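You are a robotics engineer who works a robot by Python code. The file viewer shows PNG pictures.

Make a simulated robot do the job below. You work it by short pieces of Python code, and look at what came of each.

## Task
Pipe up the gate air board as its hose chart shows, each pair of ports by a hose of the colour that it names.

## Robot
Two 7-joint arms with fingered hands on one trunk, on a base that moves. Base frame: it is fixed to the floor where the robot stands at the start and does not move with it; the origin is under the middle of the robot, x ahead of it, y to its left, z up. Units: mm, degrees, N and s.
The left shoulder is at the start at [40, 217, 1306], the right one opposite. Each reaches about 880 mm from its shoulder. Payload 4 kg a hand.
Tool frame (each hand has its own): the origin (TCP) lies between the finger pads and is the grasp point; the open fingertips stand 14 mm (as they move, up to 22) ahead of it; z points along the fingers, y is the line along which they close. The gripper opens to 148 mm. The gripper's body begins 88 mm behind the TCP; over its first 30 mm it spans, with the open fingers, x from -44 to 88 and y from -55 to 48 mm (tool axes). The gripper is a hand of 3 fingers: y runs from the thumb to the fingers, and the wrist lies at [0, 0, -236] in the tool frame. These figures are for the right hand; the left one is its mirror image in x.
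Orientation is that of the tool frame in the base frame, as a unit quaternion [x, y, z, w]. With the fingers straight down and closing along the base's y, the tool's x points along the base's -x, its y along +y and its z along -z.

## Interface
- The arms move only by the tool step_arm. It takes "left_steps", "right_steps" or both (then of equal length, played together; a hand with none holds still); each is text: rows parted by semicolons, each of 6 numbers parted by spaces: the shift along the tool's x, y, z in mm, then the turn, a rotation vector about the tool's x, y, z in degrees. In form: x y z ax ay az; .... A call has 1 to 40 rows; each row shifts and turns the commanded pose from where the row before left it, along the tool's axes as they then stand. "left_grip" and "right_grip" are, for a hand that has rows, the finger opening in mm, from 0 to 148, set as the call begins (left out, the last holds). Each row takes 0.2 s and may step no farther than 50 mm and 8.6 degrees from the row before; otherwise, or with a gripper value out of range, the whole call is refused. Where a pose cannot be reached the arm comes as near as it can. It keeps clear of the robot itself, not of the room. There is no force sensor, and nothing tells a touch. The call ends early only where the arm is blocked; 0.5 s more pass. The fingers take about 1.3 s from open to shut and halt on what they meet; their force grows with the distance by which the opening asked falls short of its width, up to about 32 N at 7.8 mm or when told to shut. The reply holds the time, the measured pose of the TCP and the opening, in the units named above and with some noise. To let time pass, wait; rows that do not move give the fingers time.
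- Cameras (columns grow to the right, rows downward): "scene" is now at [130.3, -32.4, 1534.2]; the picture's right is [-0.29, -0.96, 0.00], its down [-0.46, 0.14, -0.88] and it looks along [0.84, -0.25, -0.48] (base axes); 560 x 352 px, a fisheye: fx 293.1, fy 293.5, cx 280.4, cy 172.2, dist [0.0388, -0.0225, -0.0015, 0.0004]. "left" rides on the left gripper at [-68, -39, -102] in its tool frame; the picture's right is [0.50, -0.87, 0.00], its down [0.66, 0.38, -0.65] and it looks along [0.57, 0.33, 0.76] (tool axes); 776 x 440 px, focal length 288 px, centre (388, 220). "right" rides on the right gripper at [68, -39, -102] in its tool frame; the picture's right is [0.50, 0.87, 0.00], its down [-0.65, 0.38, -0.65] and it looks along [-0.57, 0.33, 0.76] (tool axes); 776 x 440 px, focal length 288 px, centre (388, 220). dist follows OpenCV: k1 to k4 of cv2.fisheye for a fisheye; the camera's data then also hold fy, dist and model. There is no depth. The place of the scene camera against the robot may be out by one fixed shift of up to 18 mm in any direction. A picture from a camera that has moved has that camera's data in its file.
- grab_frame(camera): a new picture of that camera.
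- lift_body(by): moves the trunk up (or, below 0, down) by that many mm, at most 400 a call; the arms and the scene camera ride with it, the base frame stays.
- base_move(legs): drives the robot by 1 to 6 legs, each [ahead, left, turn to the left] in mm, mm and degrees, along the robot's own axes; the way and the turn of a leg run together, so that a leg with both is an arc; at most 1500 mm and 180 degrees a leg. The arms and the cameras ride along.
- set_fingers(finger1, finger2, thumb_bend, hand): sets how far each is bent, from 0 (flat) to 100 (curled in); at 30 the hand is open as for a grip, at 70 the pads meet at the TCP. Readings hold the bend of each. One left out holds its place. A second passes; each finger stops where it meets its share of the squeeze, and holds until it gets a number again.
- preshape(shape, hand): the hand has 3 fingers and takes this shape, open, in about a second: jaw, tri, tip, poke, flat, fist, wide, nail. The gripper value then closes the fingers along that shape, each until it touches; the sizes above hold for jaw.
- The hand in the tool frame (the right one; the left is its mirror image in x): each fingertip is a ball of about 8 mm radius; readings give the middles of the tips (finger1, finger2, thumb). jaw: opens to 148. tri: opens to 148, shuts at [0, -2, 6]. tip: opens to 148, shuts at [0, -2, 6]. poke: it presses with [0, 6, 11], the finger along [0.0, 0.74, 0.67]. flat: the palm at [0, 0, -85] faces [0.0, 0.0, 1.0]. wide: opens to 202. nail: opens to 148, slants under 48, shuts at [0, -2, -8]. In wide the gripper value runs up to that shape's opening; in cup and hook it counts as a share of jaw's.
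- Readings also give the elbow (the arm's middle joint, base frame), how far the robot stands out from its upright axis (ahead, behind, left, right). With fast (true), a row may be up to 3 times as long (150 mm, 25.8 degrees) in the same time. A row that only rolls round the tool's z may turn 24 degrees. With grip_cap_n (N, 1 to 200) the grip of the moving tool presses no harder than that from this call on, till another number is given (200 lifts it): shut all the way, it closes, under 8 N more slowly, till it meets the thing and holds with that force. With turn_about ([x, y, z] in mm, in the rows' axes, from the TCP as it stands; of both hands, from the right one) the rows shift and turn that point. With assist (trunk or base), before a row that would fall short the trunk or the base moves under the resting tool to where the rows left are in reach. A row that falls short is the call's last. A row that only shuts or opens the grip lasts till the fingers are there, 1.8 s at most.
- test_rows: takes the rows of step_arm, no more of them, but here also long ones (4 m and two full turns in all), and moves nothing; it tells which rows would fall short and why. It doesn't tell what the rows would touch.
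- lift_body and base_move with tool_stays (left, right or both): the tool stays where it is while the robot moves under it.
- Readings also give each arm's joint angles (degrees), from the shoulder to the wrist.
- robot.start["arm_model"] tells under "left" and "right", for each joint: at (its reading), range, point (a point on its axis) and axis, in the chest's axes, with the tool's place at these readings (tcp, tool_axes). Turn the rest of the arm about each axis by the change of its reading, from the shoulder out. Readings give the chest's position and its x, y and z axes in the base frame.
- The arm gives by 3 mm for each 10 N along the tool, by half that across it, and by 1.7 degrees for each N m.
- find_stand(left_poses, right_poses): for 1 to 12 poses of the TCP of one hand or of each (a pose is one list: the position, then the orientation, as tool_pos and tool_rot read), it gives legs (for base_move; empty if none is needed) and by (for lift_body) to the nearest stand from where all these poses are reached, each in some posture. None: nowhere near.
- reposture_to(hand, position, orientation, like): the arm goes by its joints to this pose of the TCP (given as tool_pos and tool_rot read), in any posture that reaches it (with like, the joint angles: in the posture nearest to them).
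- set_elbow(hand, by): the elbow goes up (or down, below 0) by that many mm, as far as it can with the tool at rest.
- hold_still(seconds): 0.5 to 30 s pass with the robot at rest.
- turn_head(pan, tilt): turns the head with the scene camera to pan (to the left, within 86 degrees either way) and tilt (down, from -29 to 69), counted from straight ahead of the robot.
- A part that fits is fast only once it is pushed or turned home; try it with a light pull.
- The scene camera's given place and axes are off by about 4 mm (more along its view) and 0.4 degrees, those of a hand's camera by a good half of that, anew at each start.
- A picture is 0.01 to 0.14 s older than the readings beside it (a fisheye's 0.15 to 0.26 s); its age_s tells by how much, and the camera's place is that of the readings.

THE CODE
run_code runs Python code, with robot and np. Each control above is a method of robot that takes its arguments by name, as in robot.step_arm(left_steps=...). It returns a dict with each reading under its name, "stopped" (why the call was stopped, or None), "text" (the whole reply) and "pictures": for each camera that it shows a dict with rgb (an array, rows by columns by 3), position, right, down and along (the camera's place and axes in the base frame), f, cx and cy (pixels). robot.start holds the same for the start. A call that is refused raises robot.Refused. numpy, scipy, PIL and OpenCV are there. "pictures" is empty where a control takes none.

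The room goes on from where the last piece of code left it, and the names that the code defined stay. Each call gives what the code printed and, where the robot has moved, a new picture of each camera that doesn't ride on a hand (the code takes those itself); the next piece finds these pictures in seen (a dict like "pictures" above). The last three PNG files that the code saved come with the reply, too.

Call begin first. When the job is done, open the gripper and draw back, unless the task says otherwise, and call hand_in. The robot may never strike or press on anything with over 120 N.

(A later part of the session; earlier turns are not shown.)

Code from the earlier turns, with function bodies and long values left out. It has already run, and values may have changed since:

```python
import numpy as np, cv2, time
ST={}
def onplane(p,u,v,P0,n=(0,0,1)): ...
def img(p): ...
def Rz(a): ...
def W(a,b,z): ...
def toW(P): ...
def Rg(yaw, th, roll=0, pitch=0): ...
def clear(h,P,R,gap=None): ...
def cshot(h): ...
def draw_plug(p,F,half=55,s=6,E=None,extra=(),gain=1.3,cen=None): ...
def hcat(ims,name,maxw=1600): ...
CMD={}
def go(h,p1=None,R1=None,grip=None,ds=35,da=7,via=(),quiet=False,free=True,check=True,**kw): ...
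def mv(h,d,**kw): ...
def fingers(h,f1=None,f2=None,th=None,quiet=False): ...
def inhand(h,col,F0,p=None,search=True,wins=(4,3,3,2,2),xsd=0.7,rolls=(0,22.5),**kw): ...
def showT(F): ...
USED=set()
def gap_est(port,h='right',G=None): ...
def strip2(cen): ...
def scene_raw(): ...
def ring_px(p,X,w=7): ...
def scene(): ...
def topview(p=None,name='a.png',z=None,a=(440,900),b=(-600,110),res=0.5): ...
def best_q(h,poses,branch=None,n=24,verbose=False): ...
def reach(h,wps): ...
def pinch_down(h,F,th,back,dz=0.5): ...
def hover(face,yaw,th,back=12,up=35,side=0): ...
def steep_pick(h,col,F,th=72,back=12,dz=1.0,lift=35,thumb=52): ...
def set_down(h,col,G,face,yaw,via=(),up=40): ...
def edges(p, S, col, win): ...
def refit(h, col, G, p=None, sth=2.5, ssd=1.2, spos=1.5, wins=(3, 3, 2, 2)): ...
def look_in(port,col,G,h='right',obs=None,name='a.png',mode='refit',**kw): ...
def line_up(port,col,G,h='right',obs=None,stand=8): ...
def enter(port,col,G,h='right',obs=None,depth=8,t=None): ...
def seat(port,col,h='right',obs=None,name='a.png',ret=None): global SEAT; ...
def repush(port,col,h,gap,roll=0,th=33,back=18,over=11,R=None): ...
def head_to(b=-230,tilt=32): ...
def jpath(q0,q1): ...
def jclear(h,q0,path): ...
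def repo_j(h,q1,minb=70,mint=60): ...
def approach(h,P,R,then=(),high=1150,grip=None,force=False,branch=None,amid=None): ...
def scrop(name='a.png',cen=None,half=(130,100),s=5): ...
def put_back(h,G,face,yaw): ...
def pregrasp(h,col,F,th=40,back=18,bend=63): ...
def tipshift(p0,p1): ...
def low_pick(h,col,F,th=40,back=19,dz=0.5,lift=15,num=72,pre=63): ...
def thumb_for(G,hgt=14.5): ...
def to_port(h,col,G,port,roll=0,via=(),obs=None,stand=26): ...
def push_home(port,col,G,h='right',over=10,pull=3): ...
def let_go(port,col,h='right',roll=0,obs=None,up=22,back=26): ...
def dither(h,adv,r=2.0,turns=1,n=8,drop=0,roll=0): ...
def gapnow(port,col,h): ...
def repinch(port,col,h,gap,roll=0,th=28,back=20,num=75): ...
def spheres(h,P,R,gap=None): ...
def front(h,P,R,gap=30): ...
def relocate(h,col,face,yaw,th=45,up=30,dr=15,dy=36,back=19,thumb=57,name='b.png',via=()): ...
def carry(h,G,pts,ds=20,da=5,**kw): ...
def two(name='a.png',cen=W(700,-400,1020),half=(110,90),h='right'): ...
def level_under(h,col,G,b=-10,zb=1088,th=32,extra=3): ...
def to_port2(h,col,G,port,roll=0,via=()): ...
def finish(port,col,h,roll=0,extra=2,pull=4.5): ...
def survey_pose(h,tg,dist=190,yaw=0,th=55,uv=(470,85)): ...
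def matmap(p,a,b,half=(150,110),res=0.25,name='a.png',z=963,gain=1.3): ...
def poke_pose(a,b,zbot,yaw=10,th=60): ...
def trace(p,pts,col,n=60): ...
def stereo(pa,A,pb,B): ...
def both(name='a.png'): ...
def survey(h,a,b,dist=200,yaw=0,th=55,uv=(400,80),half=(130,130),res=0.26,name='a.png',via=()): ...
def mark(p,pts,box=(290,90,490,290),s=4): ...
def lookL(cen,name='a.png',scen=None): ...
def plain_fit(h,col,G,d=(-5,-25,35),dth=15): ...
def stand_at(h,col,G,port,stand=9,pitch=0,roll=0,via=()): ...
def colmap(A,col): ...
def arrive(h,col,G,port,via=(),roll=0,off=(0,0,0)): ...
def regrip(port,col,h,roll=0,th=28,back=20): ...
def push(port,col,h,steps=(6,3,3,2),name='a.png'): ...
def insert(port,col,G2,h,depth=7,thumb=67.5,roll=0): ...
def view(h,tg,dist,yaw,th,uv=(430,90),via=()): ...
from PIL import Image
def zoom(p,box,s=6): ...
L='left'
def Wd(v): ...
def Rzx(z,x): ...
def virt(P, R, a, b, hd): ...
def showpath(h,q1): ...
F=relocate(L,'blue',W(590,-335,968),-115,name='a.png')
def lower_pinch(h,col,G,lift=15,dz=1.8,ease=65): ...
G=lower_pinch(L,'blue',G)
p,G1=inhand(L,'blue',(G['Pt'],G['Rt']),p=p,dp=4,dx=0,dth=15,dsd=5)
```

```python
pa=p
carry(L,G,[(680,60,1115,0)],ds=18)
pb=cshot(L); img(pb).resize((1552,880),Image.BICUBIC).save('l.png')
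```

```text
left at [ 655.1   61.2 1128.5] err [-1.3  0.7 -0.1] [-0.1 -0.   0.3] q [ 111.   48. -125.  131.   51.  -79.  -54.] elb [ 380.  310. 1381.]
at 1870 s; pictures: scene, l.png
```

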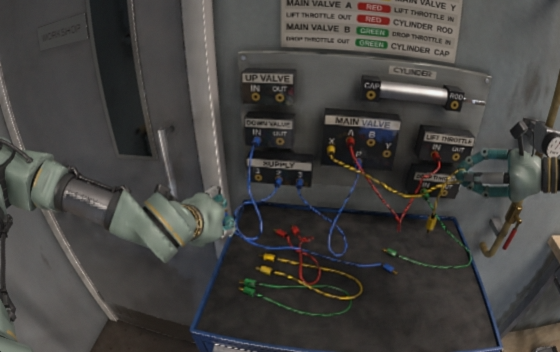

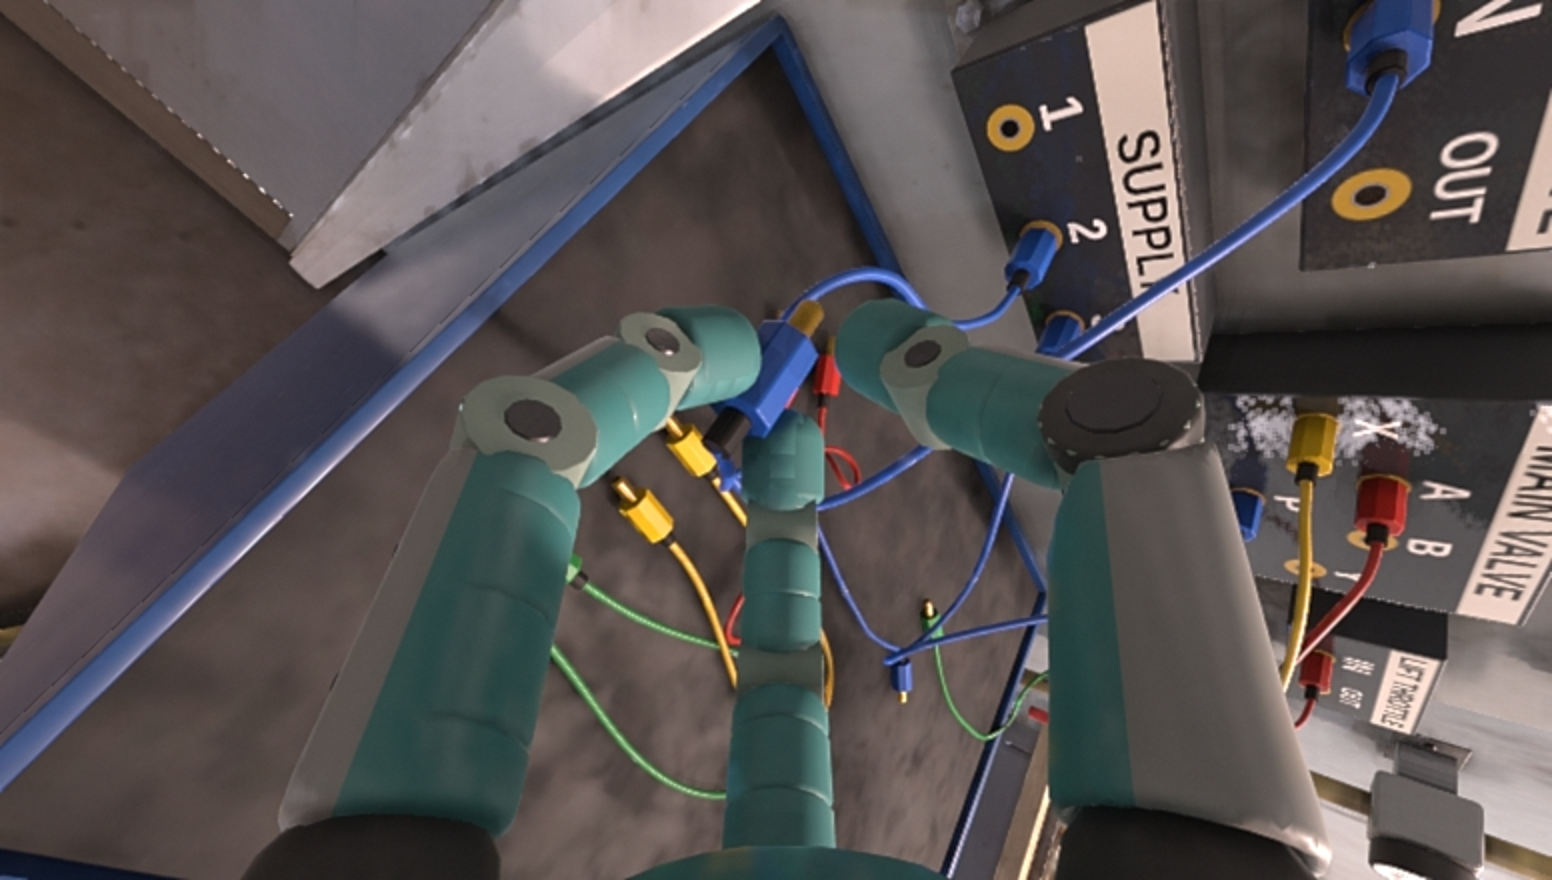

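```python
A=np.array([(1160,5),(1100,60),(1030,125),(960,200),(890,280),(825,350)])/2
Bq=np.array([(1388,80),(1350,145),(1300,195),(1200,262),(1100,332),(1060,355),(925,452),(870,485),(820,505)])/2
print(stereo(pa,A,pb,Bq))
A=np.array([(1000,125),(950,153),(890,135),(840,75),(790,55),(730,75),(670,160),(648,280)])/2
Bq=np.array([(1020,290),(990,320),(960,325),(920,305),(890,278),(860,272),(820,287),(785,315),(740,370)])/2
print(stereo(pa,A,pb,Bq))
for uv in [(318,288),(292,262),(285,240)]:
    print('post foot',toW(onplane(pb,uv[0]/2,uv[1]/2,W(0,0,0))))
```

```text
[[ 749.1    9.2 1172.3    0.2]
 [ 742.4    5.  1162.1    0.2]
 [ 734.4   -1.1 1147.5    0.1]
 [ 725.7  -11.4 1129.4    0.1]
 [ 717.1  -27.6 1104.2    0.1]
 [ 709.9  -49.1 1069.9    0.2]]
[[ 809.4  -30.7 1106.1    0.1]
 [ 785.8  -25.2 1097.2    0. ]
 [ 781.2  -10.5 1080.5    0. ]
 [ 764.4   18.7 1083.4    0.1]
 [ 747.6   33.4 1082.3    0.1]
 [ 728.    39.6 1076.1    0. ]
 [ 709.6   30.6 1055.6    0. ]
 [ 734.4  -14.2  980.4   11.7]]
post foot [804.6 117.4   0. ]
post foot [810.3 165.2   0. ]
post foot [829.6 192.7   0. ]
at 1870 s; pictures: none, as the robot has not moved
```

```python
G2=arrive(L,'blue',G1,'S1',via=[(765,58,1112,0)])
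```

```text
left at [ 784.5   22.7 1119.5] err [-0.9 -1.7 -0.1] [ 0.1  0.  -0.2] q [ 107.   34. -122.  100.   56.  -58.  -72.] elb [ 439.  239. 1376.]
   in tool: face [ 0.  -2.1 28.1] tip [ -0.1 -10.2  39.5] theta 35.5 side -0.6 pinch [-20.6   2.6   4. ] n 55 26 med 0.13 sd [0.4 0.2 0.4 5.8 0.3 0.6]
[[-12.9, 6.1, 7.9], [14.1, 5.9, 9.2], [-0.2, -23.4, 5.5]]
left at [ 800.5   23.5 1119.4] err [-1.  -0.4  0.1] [ 0.1 -0.1  0.1] q [ 105.   32. -122.   97.   53.  -60.  -70.] elb [ 448.  231. 1369.]
   rings [('S1', 9.71, 56)] cam fix [-0.4 -0.1 -0.3]
   tip-port [-9.1  0.2  1.1] yaw 0.1 pitch 0.0
at 1875 s; pictures: scene, a.png
```

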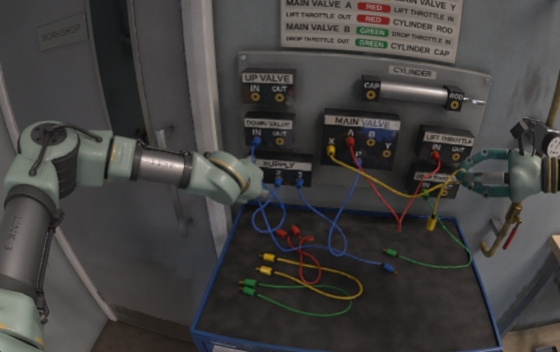

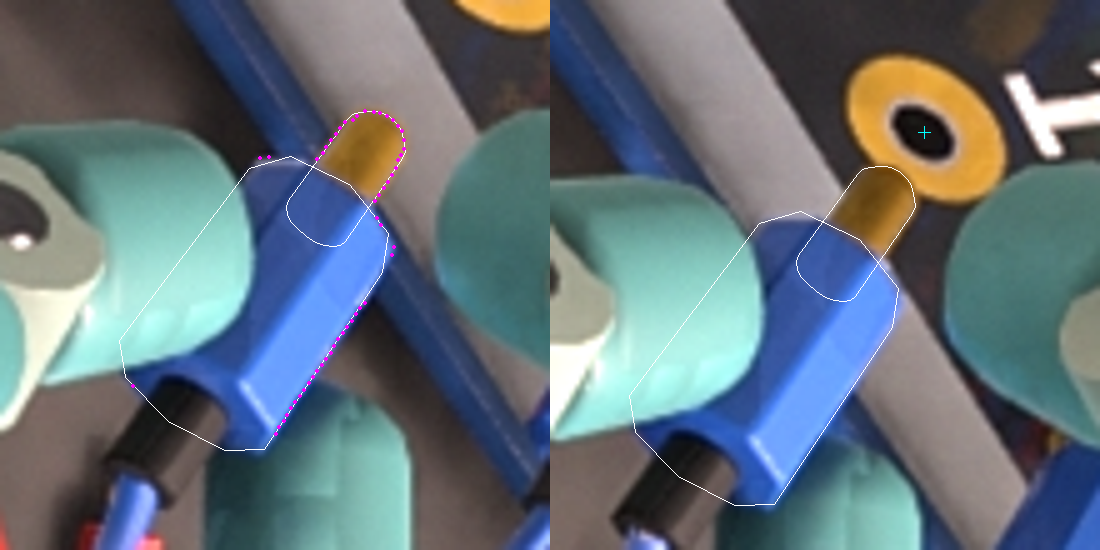

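```python
g=insert('S1','blue',G2,L)
print(g,USED)
```

```text
left at [ 815.6   22.9 1118.6] err [-1.8 -0.8  0.3] [-0.1 -0.  -0. ] q [ 104.   31. -122.   93.   54.  -57.  -72.] elb [ 454.  219. 1367.]
   rings [('S1', 9.78, 47)] cam fix [ 0.2  0.9 -0.4]
   tip-port [ 5.6 -0.6  0.1] yaw 0.1 pitch 0.0
left bend [66.0, 65.0, 67.0] tips [[-12.9, 6.1, 7.9], [14.1, 7.5, 8.5], [-0.2, -13.2, 6.5]]
  seat S1 left [-4.8 -0.8  0.5] coarse 3.0 n 35 med 0.12 []
     yield [-1.9 -0.4  1.9] [[-13.4, 6.6, 7.5], [14.6, 8.4, 10.1], [-0.2, -13.2, 6.5]]
  seat S1 left [-4.2 -0.4  0.1] coarse 3.0 n 36 med 0.12 []
     yield [-1.5 -1.2 -0.4] [[-13.4, 6.6, 7.5], [14.1, 9.6, 10.0], [-0.2, -13.2, 6.5]]
  seat S1 left [-3.4 -0.4  0.1] coarse 1.0 n 36 med 0.09 []
     yield [-2.  -1.3  1.5] [[-13.4, 6.6, 7.5], [14.1, 9.6, 10.0], [-0.2, -13.2, 6.5]]
gap 3.362965322528902
  seat S1 left [-3.4 -0.3  0.1] coarse 1.0 n 52 med 0.11 []
     yield [1.5 0.5 1.4] [[-20.6, 12.2, 6.8], [20.6, 12.2, 6.7], [-0.3, -23.4, 7.2]]
free gap 3.381030044600153
left bend [68.0, 67.0, 63.0] tips [[-12.9, 4.7, 4.5], [14.2, 3.6, 4.6], [-0.3, -22.4, 5.7]]
  seat S1 left [-0.3 -0.5  0.4] coarse 0.0 n 18 med 0.15 ['DOUT']
     yield [-2.6 -0.9 -0.7] [[-12.8, 4.4, 4.7], [13.5, 5.8, 5.9], [0.2, -12.5, 5.4]]
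gap 0.3429913416478412
  push yield [-4.2 -1.  -0.5]
  seat S1 left [ 0.2 -0.3  0.2] coarse 0.0 n 18 med 0.20 ['DOUT']
     yield [ 3.5 -0.4 -1.1] [[-13.8, 4.5, 4.7], [14.3, 4.8, 5.3], [-0.2, -12.9, 4.8]]
  gap under pull -0.1955444021653969
  seat S1 left [ 0.7 -0.3  1.1] coarse 12.0 n 63 med 0.11 []
0.3429913416478412 {'RIN', 'S3', 'A', 'P', 'S2', 'DIN', 'X', 'S1', 'LIN'}
at 1917 s; pictures: scene, b.png, c.png, a.png
```

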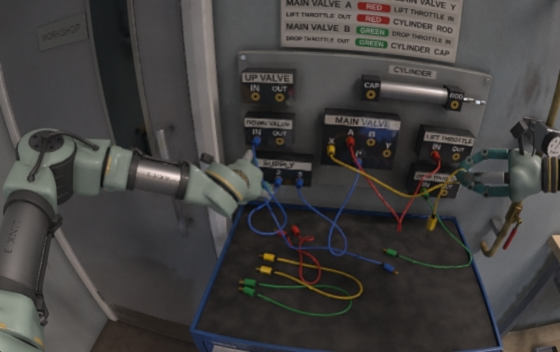

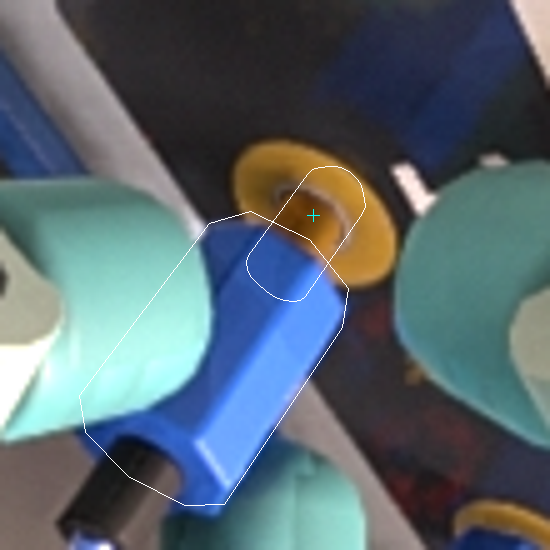

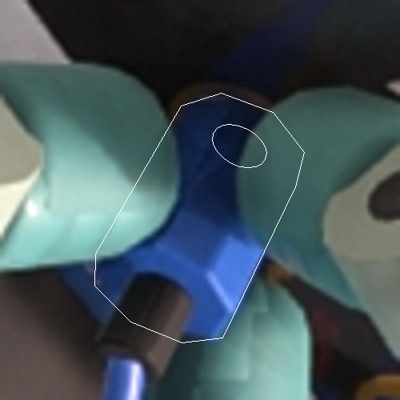

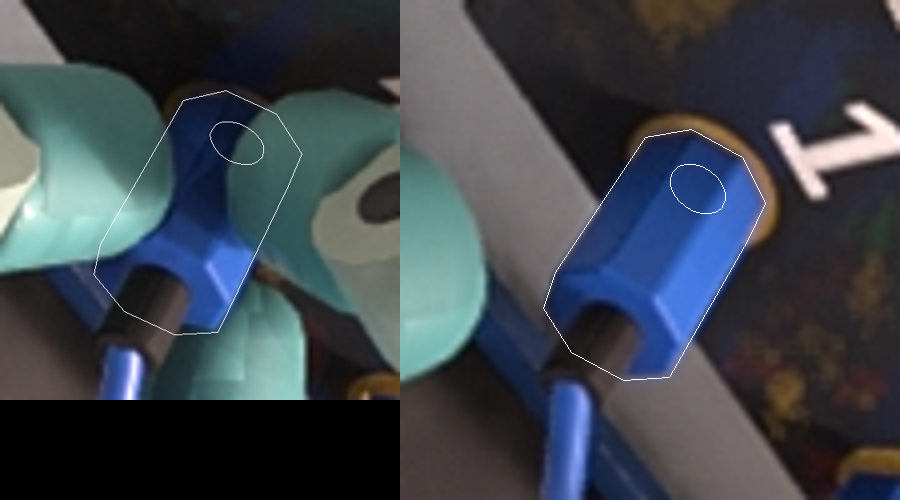

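```python
P0,R0=CMD[L]
go(L,P0+Wd((-70,15,20)),R0,ds=15)
p1=cshot(L)
go(L,W(620,20,1190),Rg(-10,40),ds=25)
p2=cshot(L)
hcat([img(p1),img(p2)],'l.png')
head_to(-220); scene(); scrop('a.png')
```

```text
left at [ 729.5   39.2 1155.3] err [0.2 0.8 0.6] [ 0.  -0.1 -0.1] q [ 107.   41. -120.  119.   46.  -78.  -55.] elb [ 414.  279. 1375.]
left at [ 620.5   20.1 1191.1] err [0.5 0.1 1.1] [-0.1 -0.   0.2] q [ 122.   47. -122.  136.   66.  -74.  -65.] elb [ 365.  305. 1438.]
at 1923 s; pictures: scene, l.png, a.png
```

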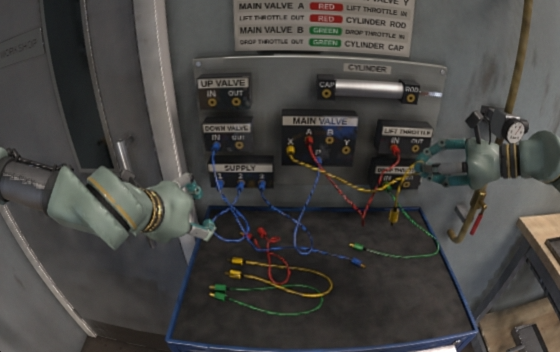

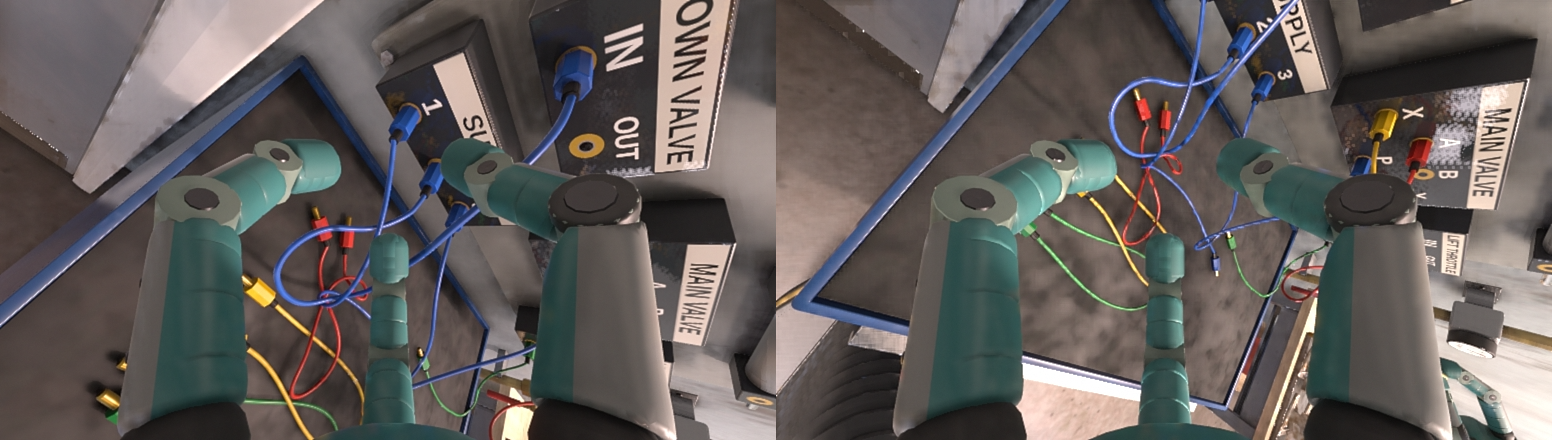

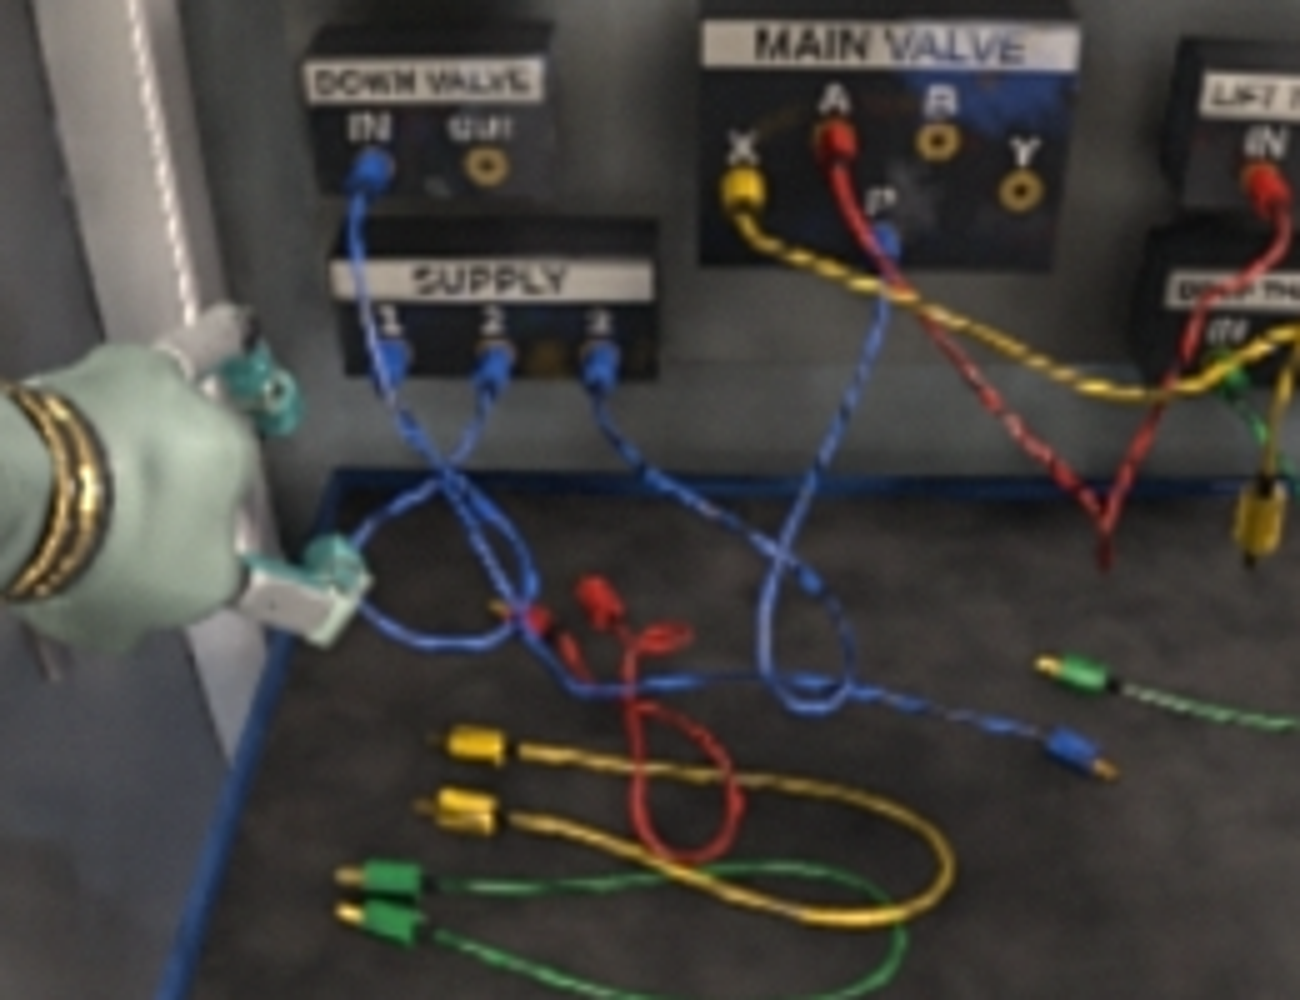

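```python
h='right'
go(L,W(560,130,1230),Rg(-20,45),ds=30)
Pr,Rr=CMD[h]
Q=Rz(-12) if False else None
print('x',toW(Rr[:,0])-toW(np.zeros(3)),'y',toW(Rr[:,1])-toW(np.zeros(3)),'z',toW(Rr[:,2])-toW(np.zeros(3)), ST['right_joint angles'])
for wps in ([(W(640,-350,1260),Rg(80,50)),(W(610,-300,1230),Rg(45,55)),(W(590,-260,1190),Rg(10,55)),(W(585,-250,1120),Rg(-5,58)),(W(590,-200,1000),Rg(-5,62))],
            [(W(620,-350,1260),Rg(75,30)),(W(610,-300,1230),Rg(40,30)),(W(590,-260,1190),Rg(10,45)),(W(585,-250,1120),Rg(-5,58)),(W(590,-200,1000),Rg(-5,62))]):
    print(reach(h,wps)[:250])
```

```text
left at [ 559.6  129.6 1230.1] err [-0.4 -0.4  0.1] [-0.2  0.1  0.2] q [ 137.   75. -123.  135.   95.  -66. -116.] elb [ 219.  403. 1380.]
x [0.4 0.2 0.9] y [ 0.7 -0.7 -0.2] z [ 0.6  0.7 -0.4] [95.7, 69.5, -85.5, 103.8, -71.8, 43.2, -115.8]
every row is in reach
right fingertips at the last pose, as now bent (base frame): [[621.0, -78.0, 992.0], [619.0, -64.0, 992.0], [630.0, -69.0, 998.0]]
every row is in reach
right fingertips at the last pose, as now bent (base frame): [[621.0, -78.0, 992.0], [619.0, -64.0, 992.0], [630.0, -69.0, 998.0]]
at 1926 s; pictures: scene
```

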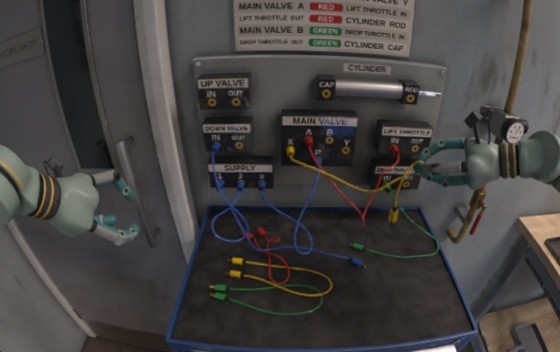

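```python
wps=[(W(640,-350,1260),Rg(80,50)),(W(610,-300,1230),Rg(45,55)),(W(590,-260,1190),Rg(10,55)),(W(585,-250,1160),Rg(-5,58))]
go(h,*wps[-1],via=wps[:-1],ds=16,da=5)
pr=cshot(h); img(pr).resize((1164,660),Image.BICUBIC).save('r.png')
scene(); scrop('a.png')
```

```text
right at [ 585.1 -250.3 1158.4] err [ 0.1 -0.3 -1.6] [-0.2 -0.1  0.1] q [ 115.   25. -108.  126. -136.   95.   79.] elb [ 450. -506. 1441.]
at 1935 s; pictures: scene, r.png, a.png
```

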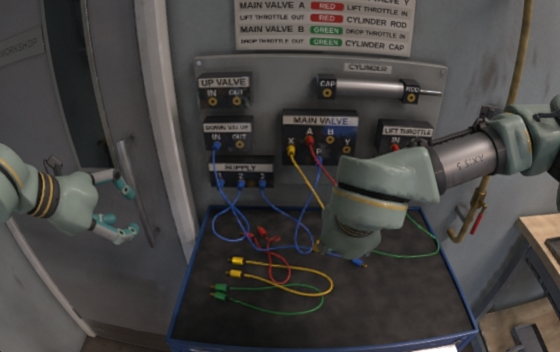

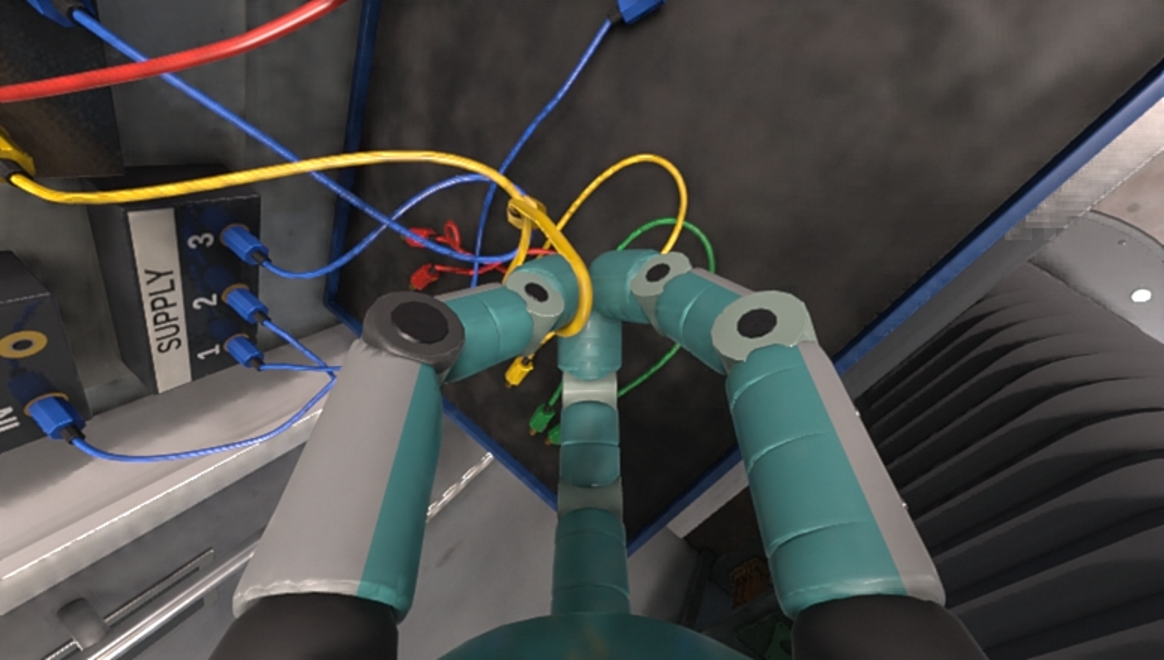

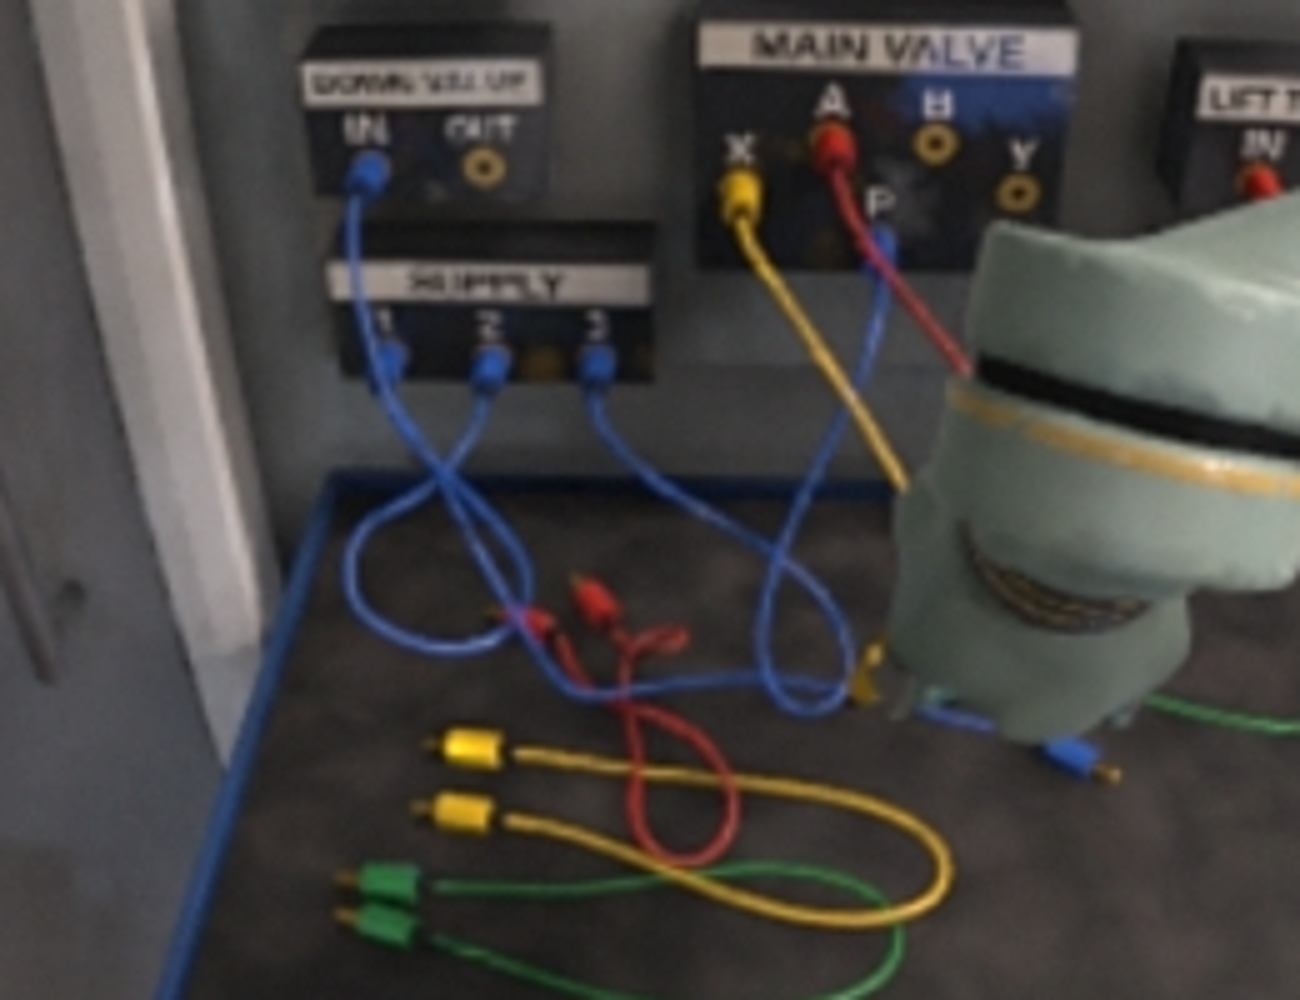

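```python
go(h,W(560,-325,1090),Rg(0,58),via=[(W(570,-310,1150),Rg(0,58))],ds=14)
p1=cshot(h)
go(h,W(580,-330,1030),Rg(0,60),ds=8)
p2=cshot(h)
hcat([img(p1),img(p2)],'r.png')
scene(); scrop('a.png')
```

```text
right at [ 561.6 -325.3 1090.7] err [ 1.6 -0.3  0.7] [-0.   0.1 -0.2] q [ 108.   40. -116.  137. -150.   90.   78.] elb [ 423. -590. 1389.]
right at [ 579.  -329.9 1029.5] err [-1.   0.1 -0.5] [-0.1  0.1 -0.2] q [ 100.   39. -120.  130. -155.   84.   79.] elb [ 436. -586. 1348.]
at 1943 s; pictures: scene, r.png, a.png
```

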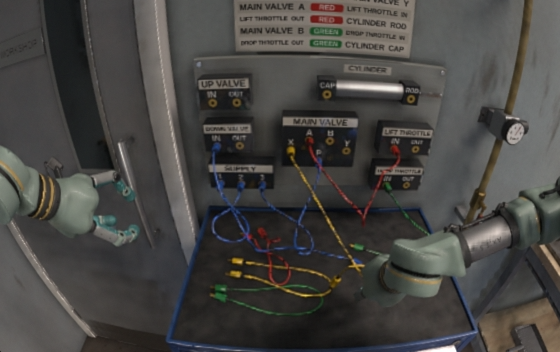

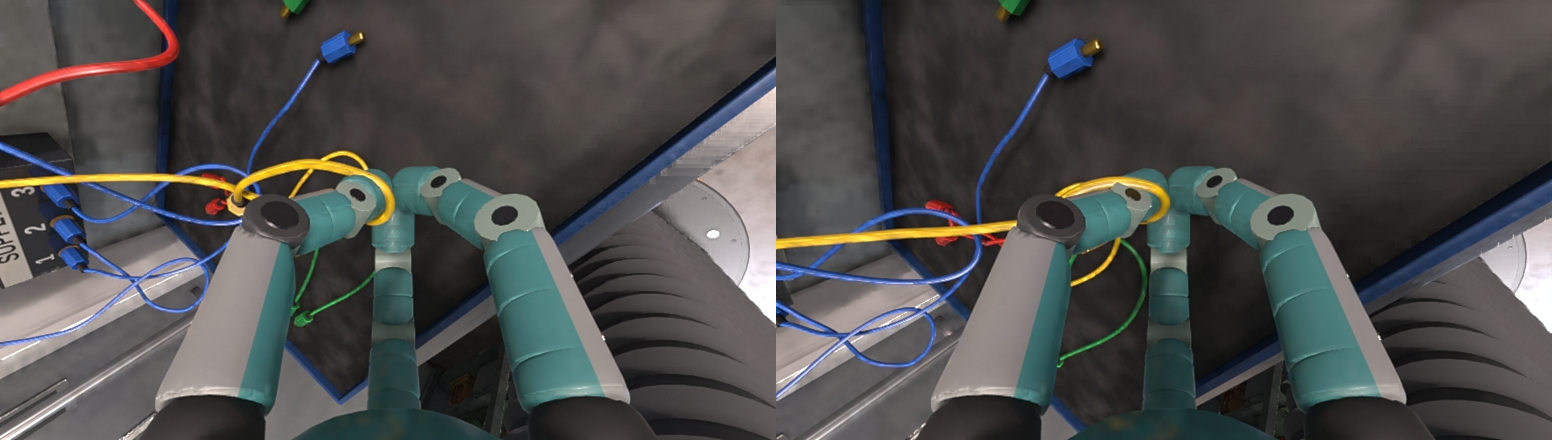

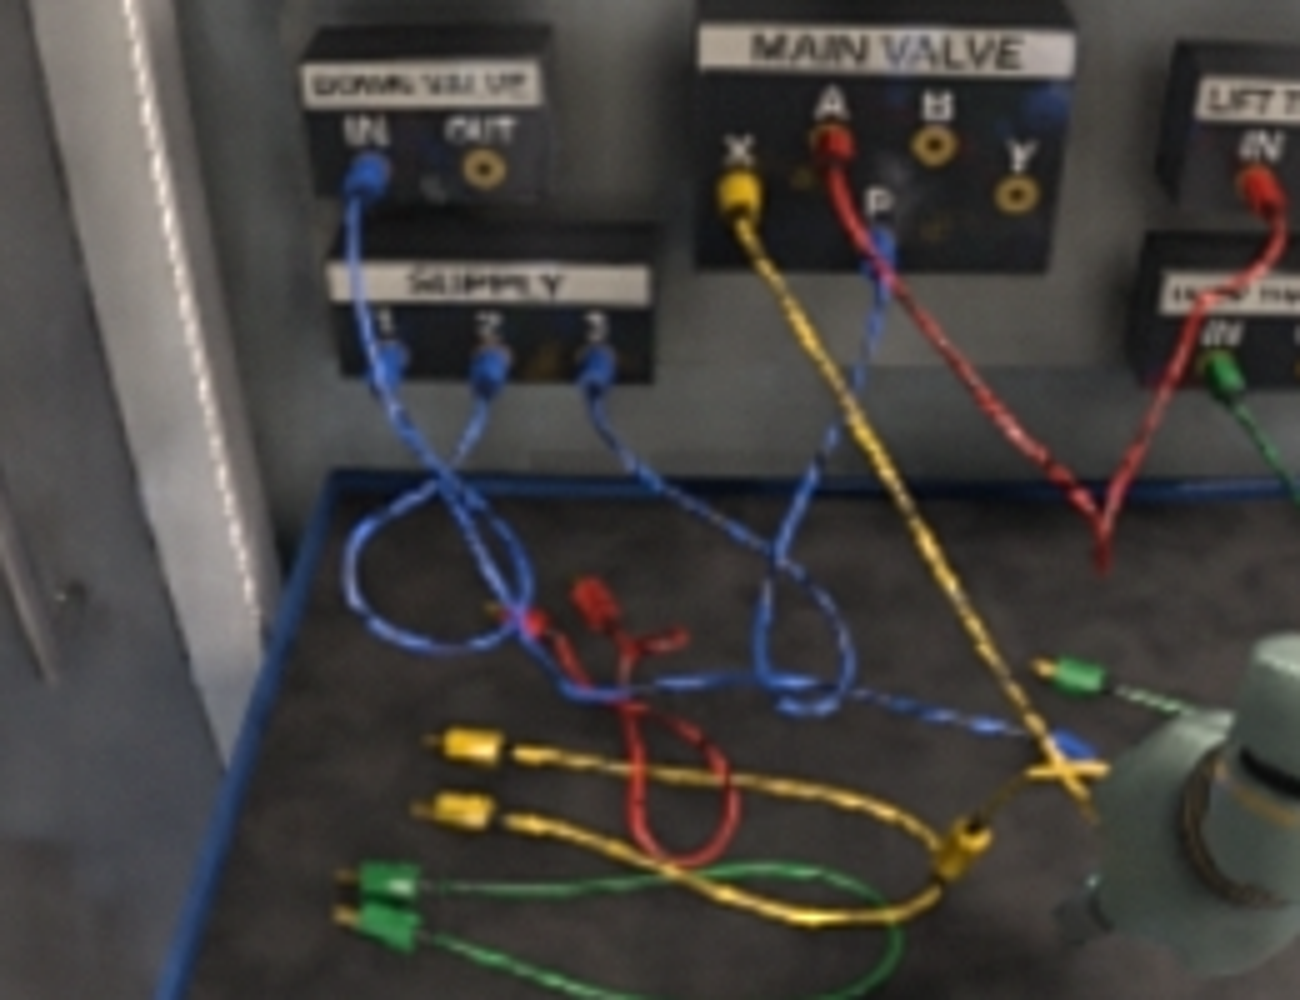

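```python
go(h,W(607,-362,1030),Rg(-12,60),via=[(W(600,-348,1045),Rg(-6,60))],ds=8)
go(h,W(618,-360,1012),Rg(-12,60),ds=8)
scene(); scrop('a.png')
fingers(h,55,55,45)
go(h,W(590,-375,1080),Rg(-12,60),via=[(W(600,-368,1030),Rg(-12,60))],ds=12)
pr=cshot(h); img(pr).resize((1552,880),Image.BICUBIC).save('r.png')
```

```text
right at [ 607.4 -361.6 1030. ] err [ 0.4  0.4 -0. ] [-0.3 -0.1  0.1] q [ 100.   40. -119.  124. -153.   88.   81.] elb [ 432. -590. 1347.]
right at [ 618.  -360.1 1012.3] err [ 0.  -0.1  0.3] [-0.3 -0.1  0. ] q [  97.   38. -118.  121. -154.   86.   81.] elb [ 439. -584. 1335.]
right bend [55.0, 55.0, 45.0] tips [[30.4, 17.8, 6.1], [-31.9, 17.0, 6.8], [-0.3, -53.9, 6.1]]
right at [ 591.5 -375.9 1079.6] err [ 1.5 -0.9 -0.4] [-0.3  0.1  0.1] q [ 108.   43. -118.  130. -146.   90.   78.] elb [ 412. -608. 1379.]
at 1952 s; pictures: scene, a.png, r.png
```

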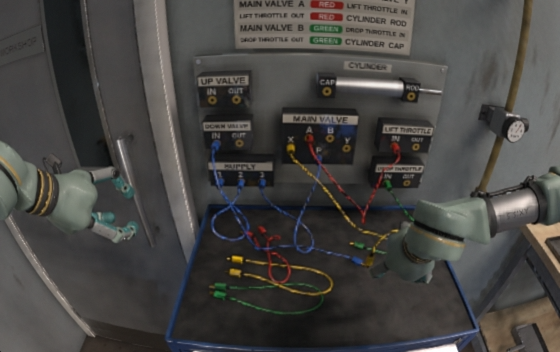

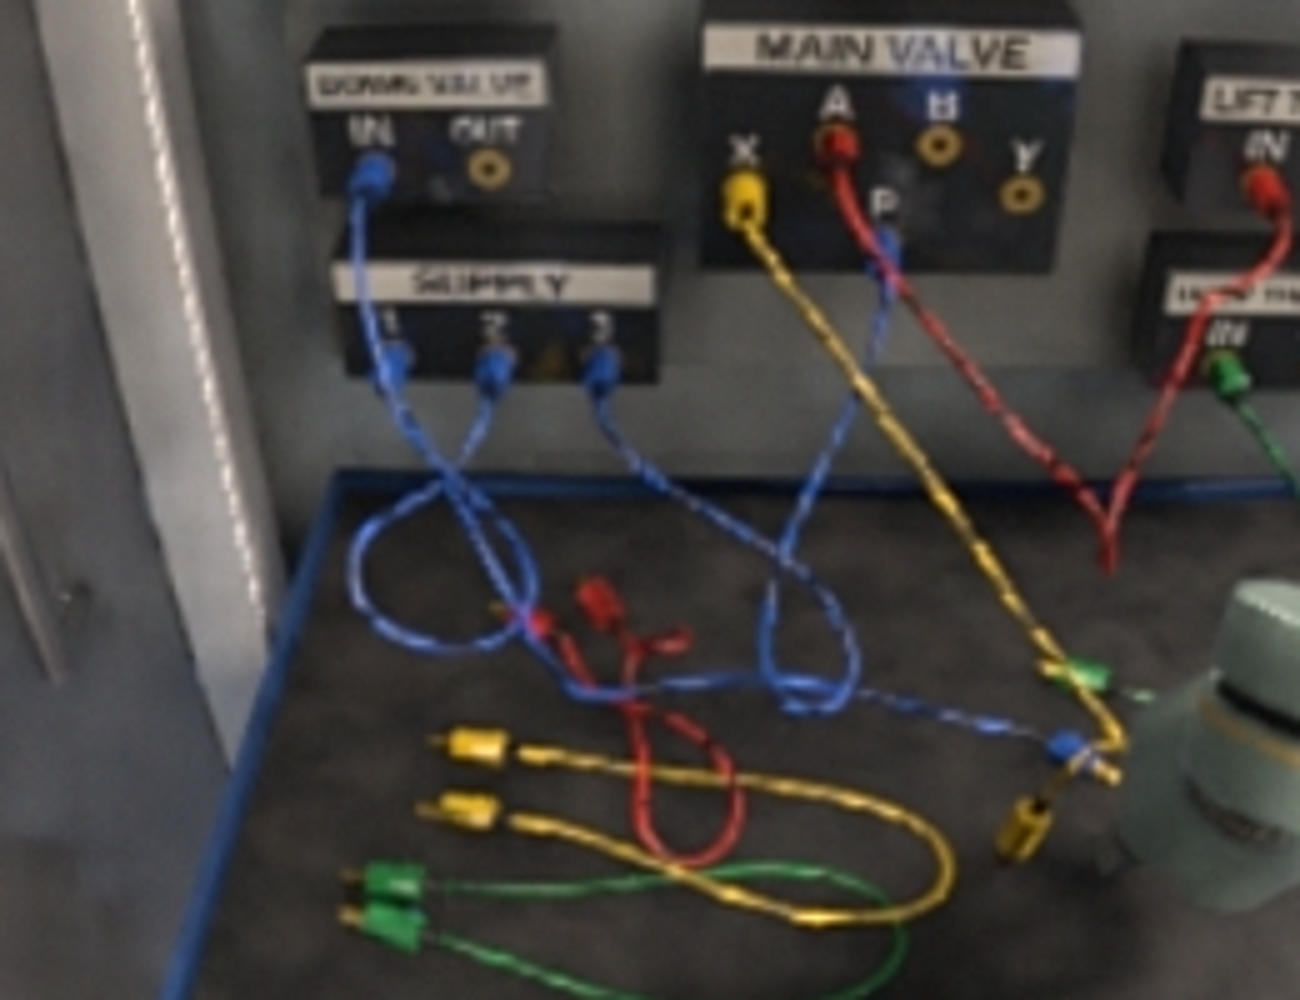

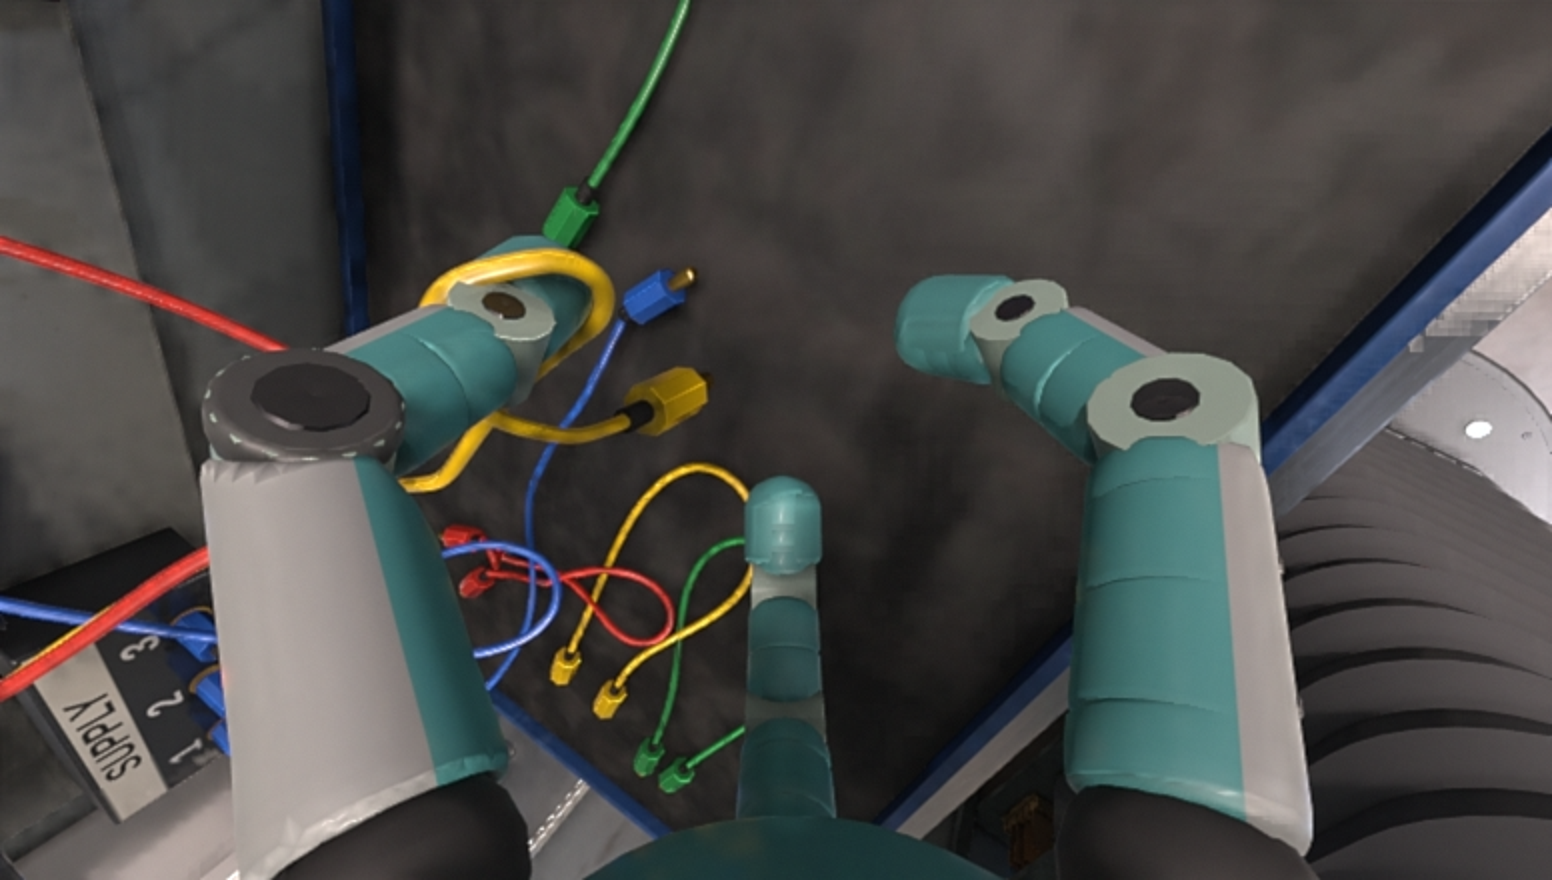

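```python
go(h,W(572,-350,1022),Rg(-12,68),via=[(W(580,-365,1040),Rg(-12,64))],ds=10)
p1=cshot(h)
go(h,W(556,-320,1015),Rg(-12,78),ds=10)
fingers(h,55,55,30)
p2=cshot(h)
hcat([img(p1),img(p2)],'r.png')
scene(); scrop('a.png')
```

```text
right at [ 572.3 -348.6 1022.7] err [0.3 1.4 0.7] [-0.  -0.1  0.2] q [ 100.   40. -116.  126. -144.   88.   79.] elb [ 431. -589. 1342.]
right at [ 557.  -318.8 1014. ] err [ 1.   1.2 -1. ] [ 0.1 -0.  -0.1] q [  98.   36. -112.  120. -131.   87.   74.] elb [ 445. -571. 1333.]
right bend [55.0, 55.0, 32.0] tips [[30.4, 17.8, 6.1], [-30.9, 17.8, 6.3], [0.0, -82.9, 5.9]]
at 1959 s; pictures: scene, r.png, a.png
```

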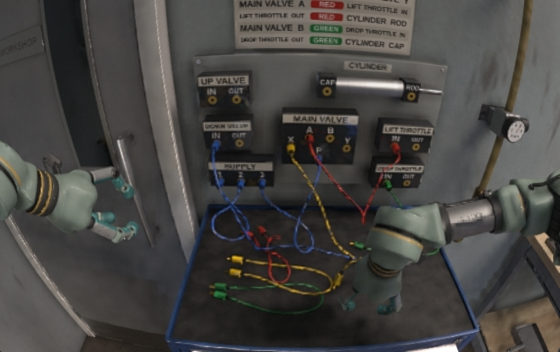

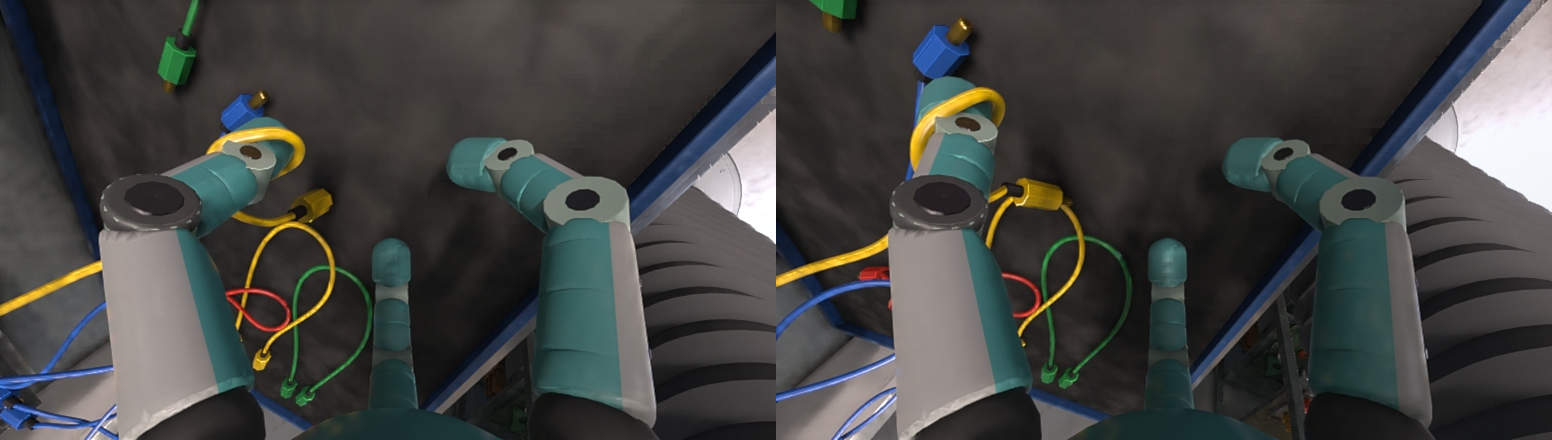

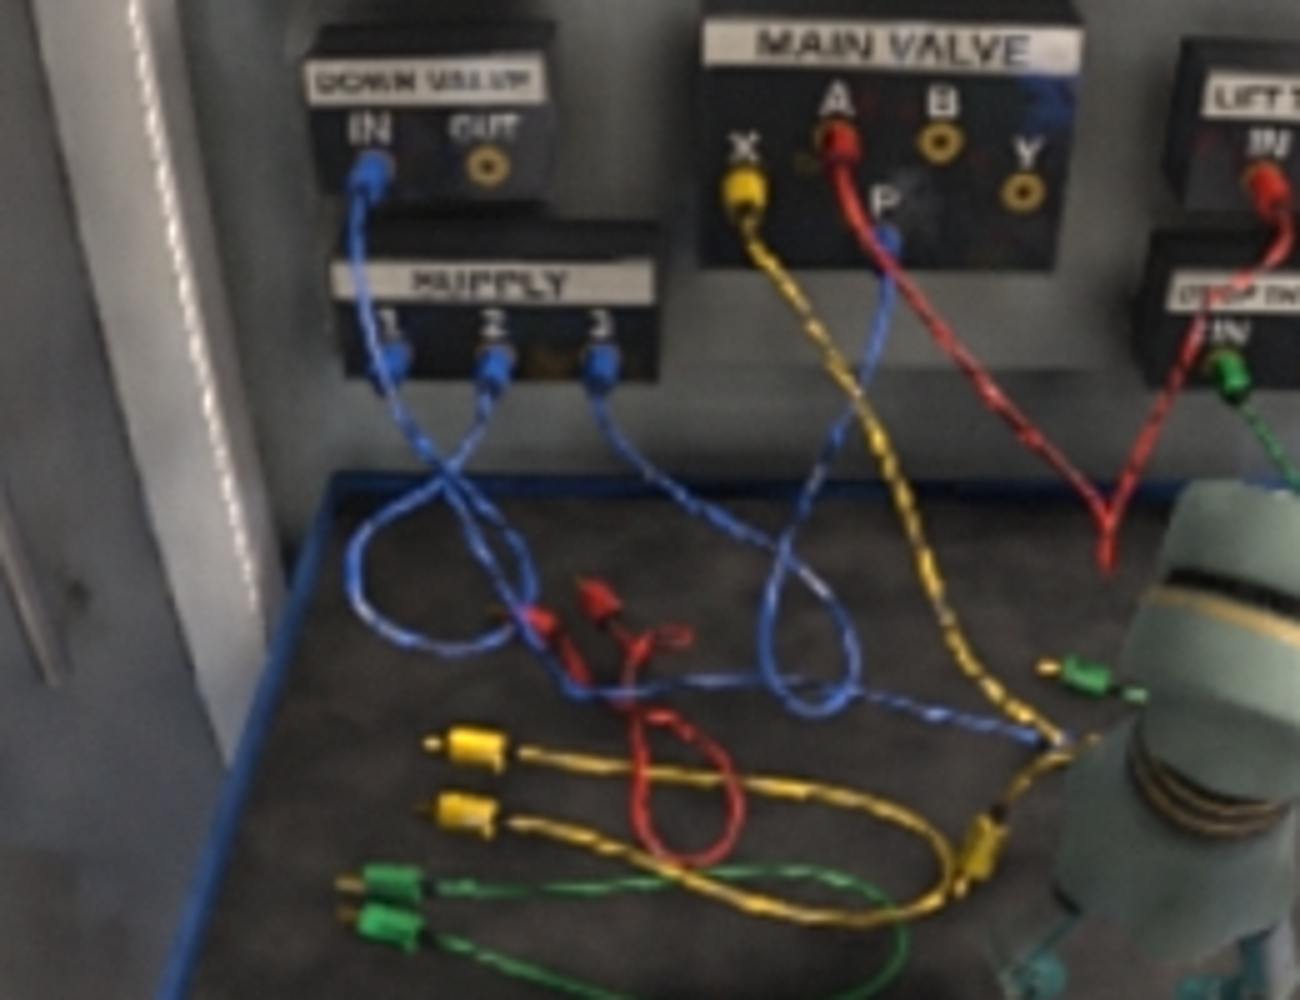

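```python
fingers(h,66,66,28)
def thumb_at(p,R): 
    t=np.array(ST['right_fingertips'][2]); return W(*p)-R@t, R
Rt_=Rg(35,22)
wps=[thumb_at((635,-335,1050),Rg(10,50)),thumb_at((640,-335,1075),Rt_)]
print(reach(h,wps+[thumb_at((570,-395,1070),Rt_)])[:200]); print([clear(h,*w) for w in wps])
go(h,*wps[-1],via=wps[:-1],ds=14,da=5)
p1=cshot(h)
go(h,*thumb_at((605,-365,1070),Rt_),ds=8)
p2=cshot(h)
hcat([img(p1),img(p2)],'r.png')
scene(); scrop('a.png')
```

```text
right bend [65.0, 65.0, 30.0] tips [[14.4, 8.2, 5.9], [-14.6, 8.3, 6.4], [-0.4, -87.9, 4.1]]
right hand would fall short: row 2, 3, 4, 5 (row 2: joint 5 at its end (1 is at the shoulder); short by 9.0 mm and 10.0 degrees; another posture of the arm reaches the last pose; with assist the robot
[{'board': 203.8, 'table': 18.1}, {'board': 198.4, 'table': 12.5}]
Traceback (most recent call last):
  File "code289", line 7, in <module>
    go(h,*wps[-1],via=wps[:-1],ds=14,da=5)
    ~~^^^^^^^^^^^^^^^^^^^^^^^^^^^^^^^^^^^^
Halt: right hand would fall short: row 7, 8, 9, 10, 11, 12, 13, 14, 15, 16 (row 7: joint 5 at its end (1 is at the shoulder); short by 4.0 mm and 4.0 degrees; another posture of the arm reaches the last pose; with assist the robot looks for a place from which the rows are in reach)
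right fingertips at the last pose, as now bent (base frame): [[684.0, -227.0, 985.0], [664.0, -208.0, 985.0], [697.0, -192.0, 1075.0]]
at 1960 s; pictures: scene
```

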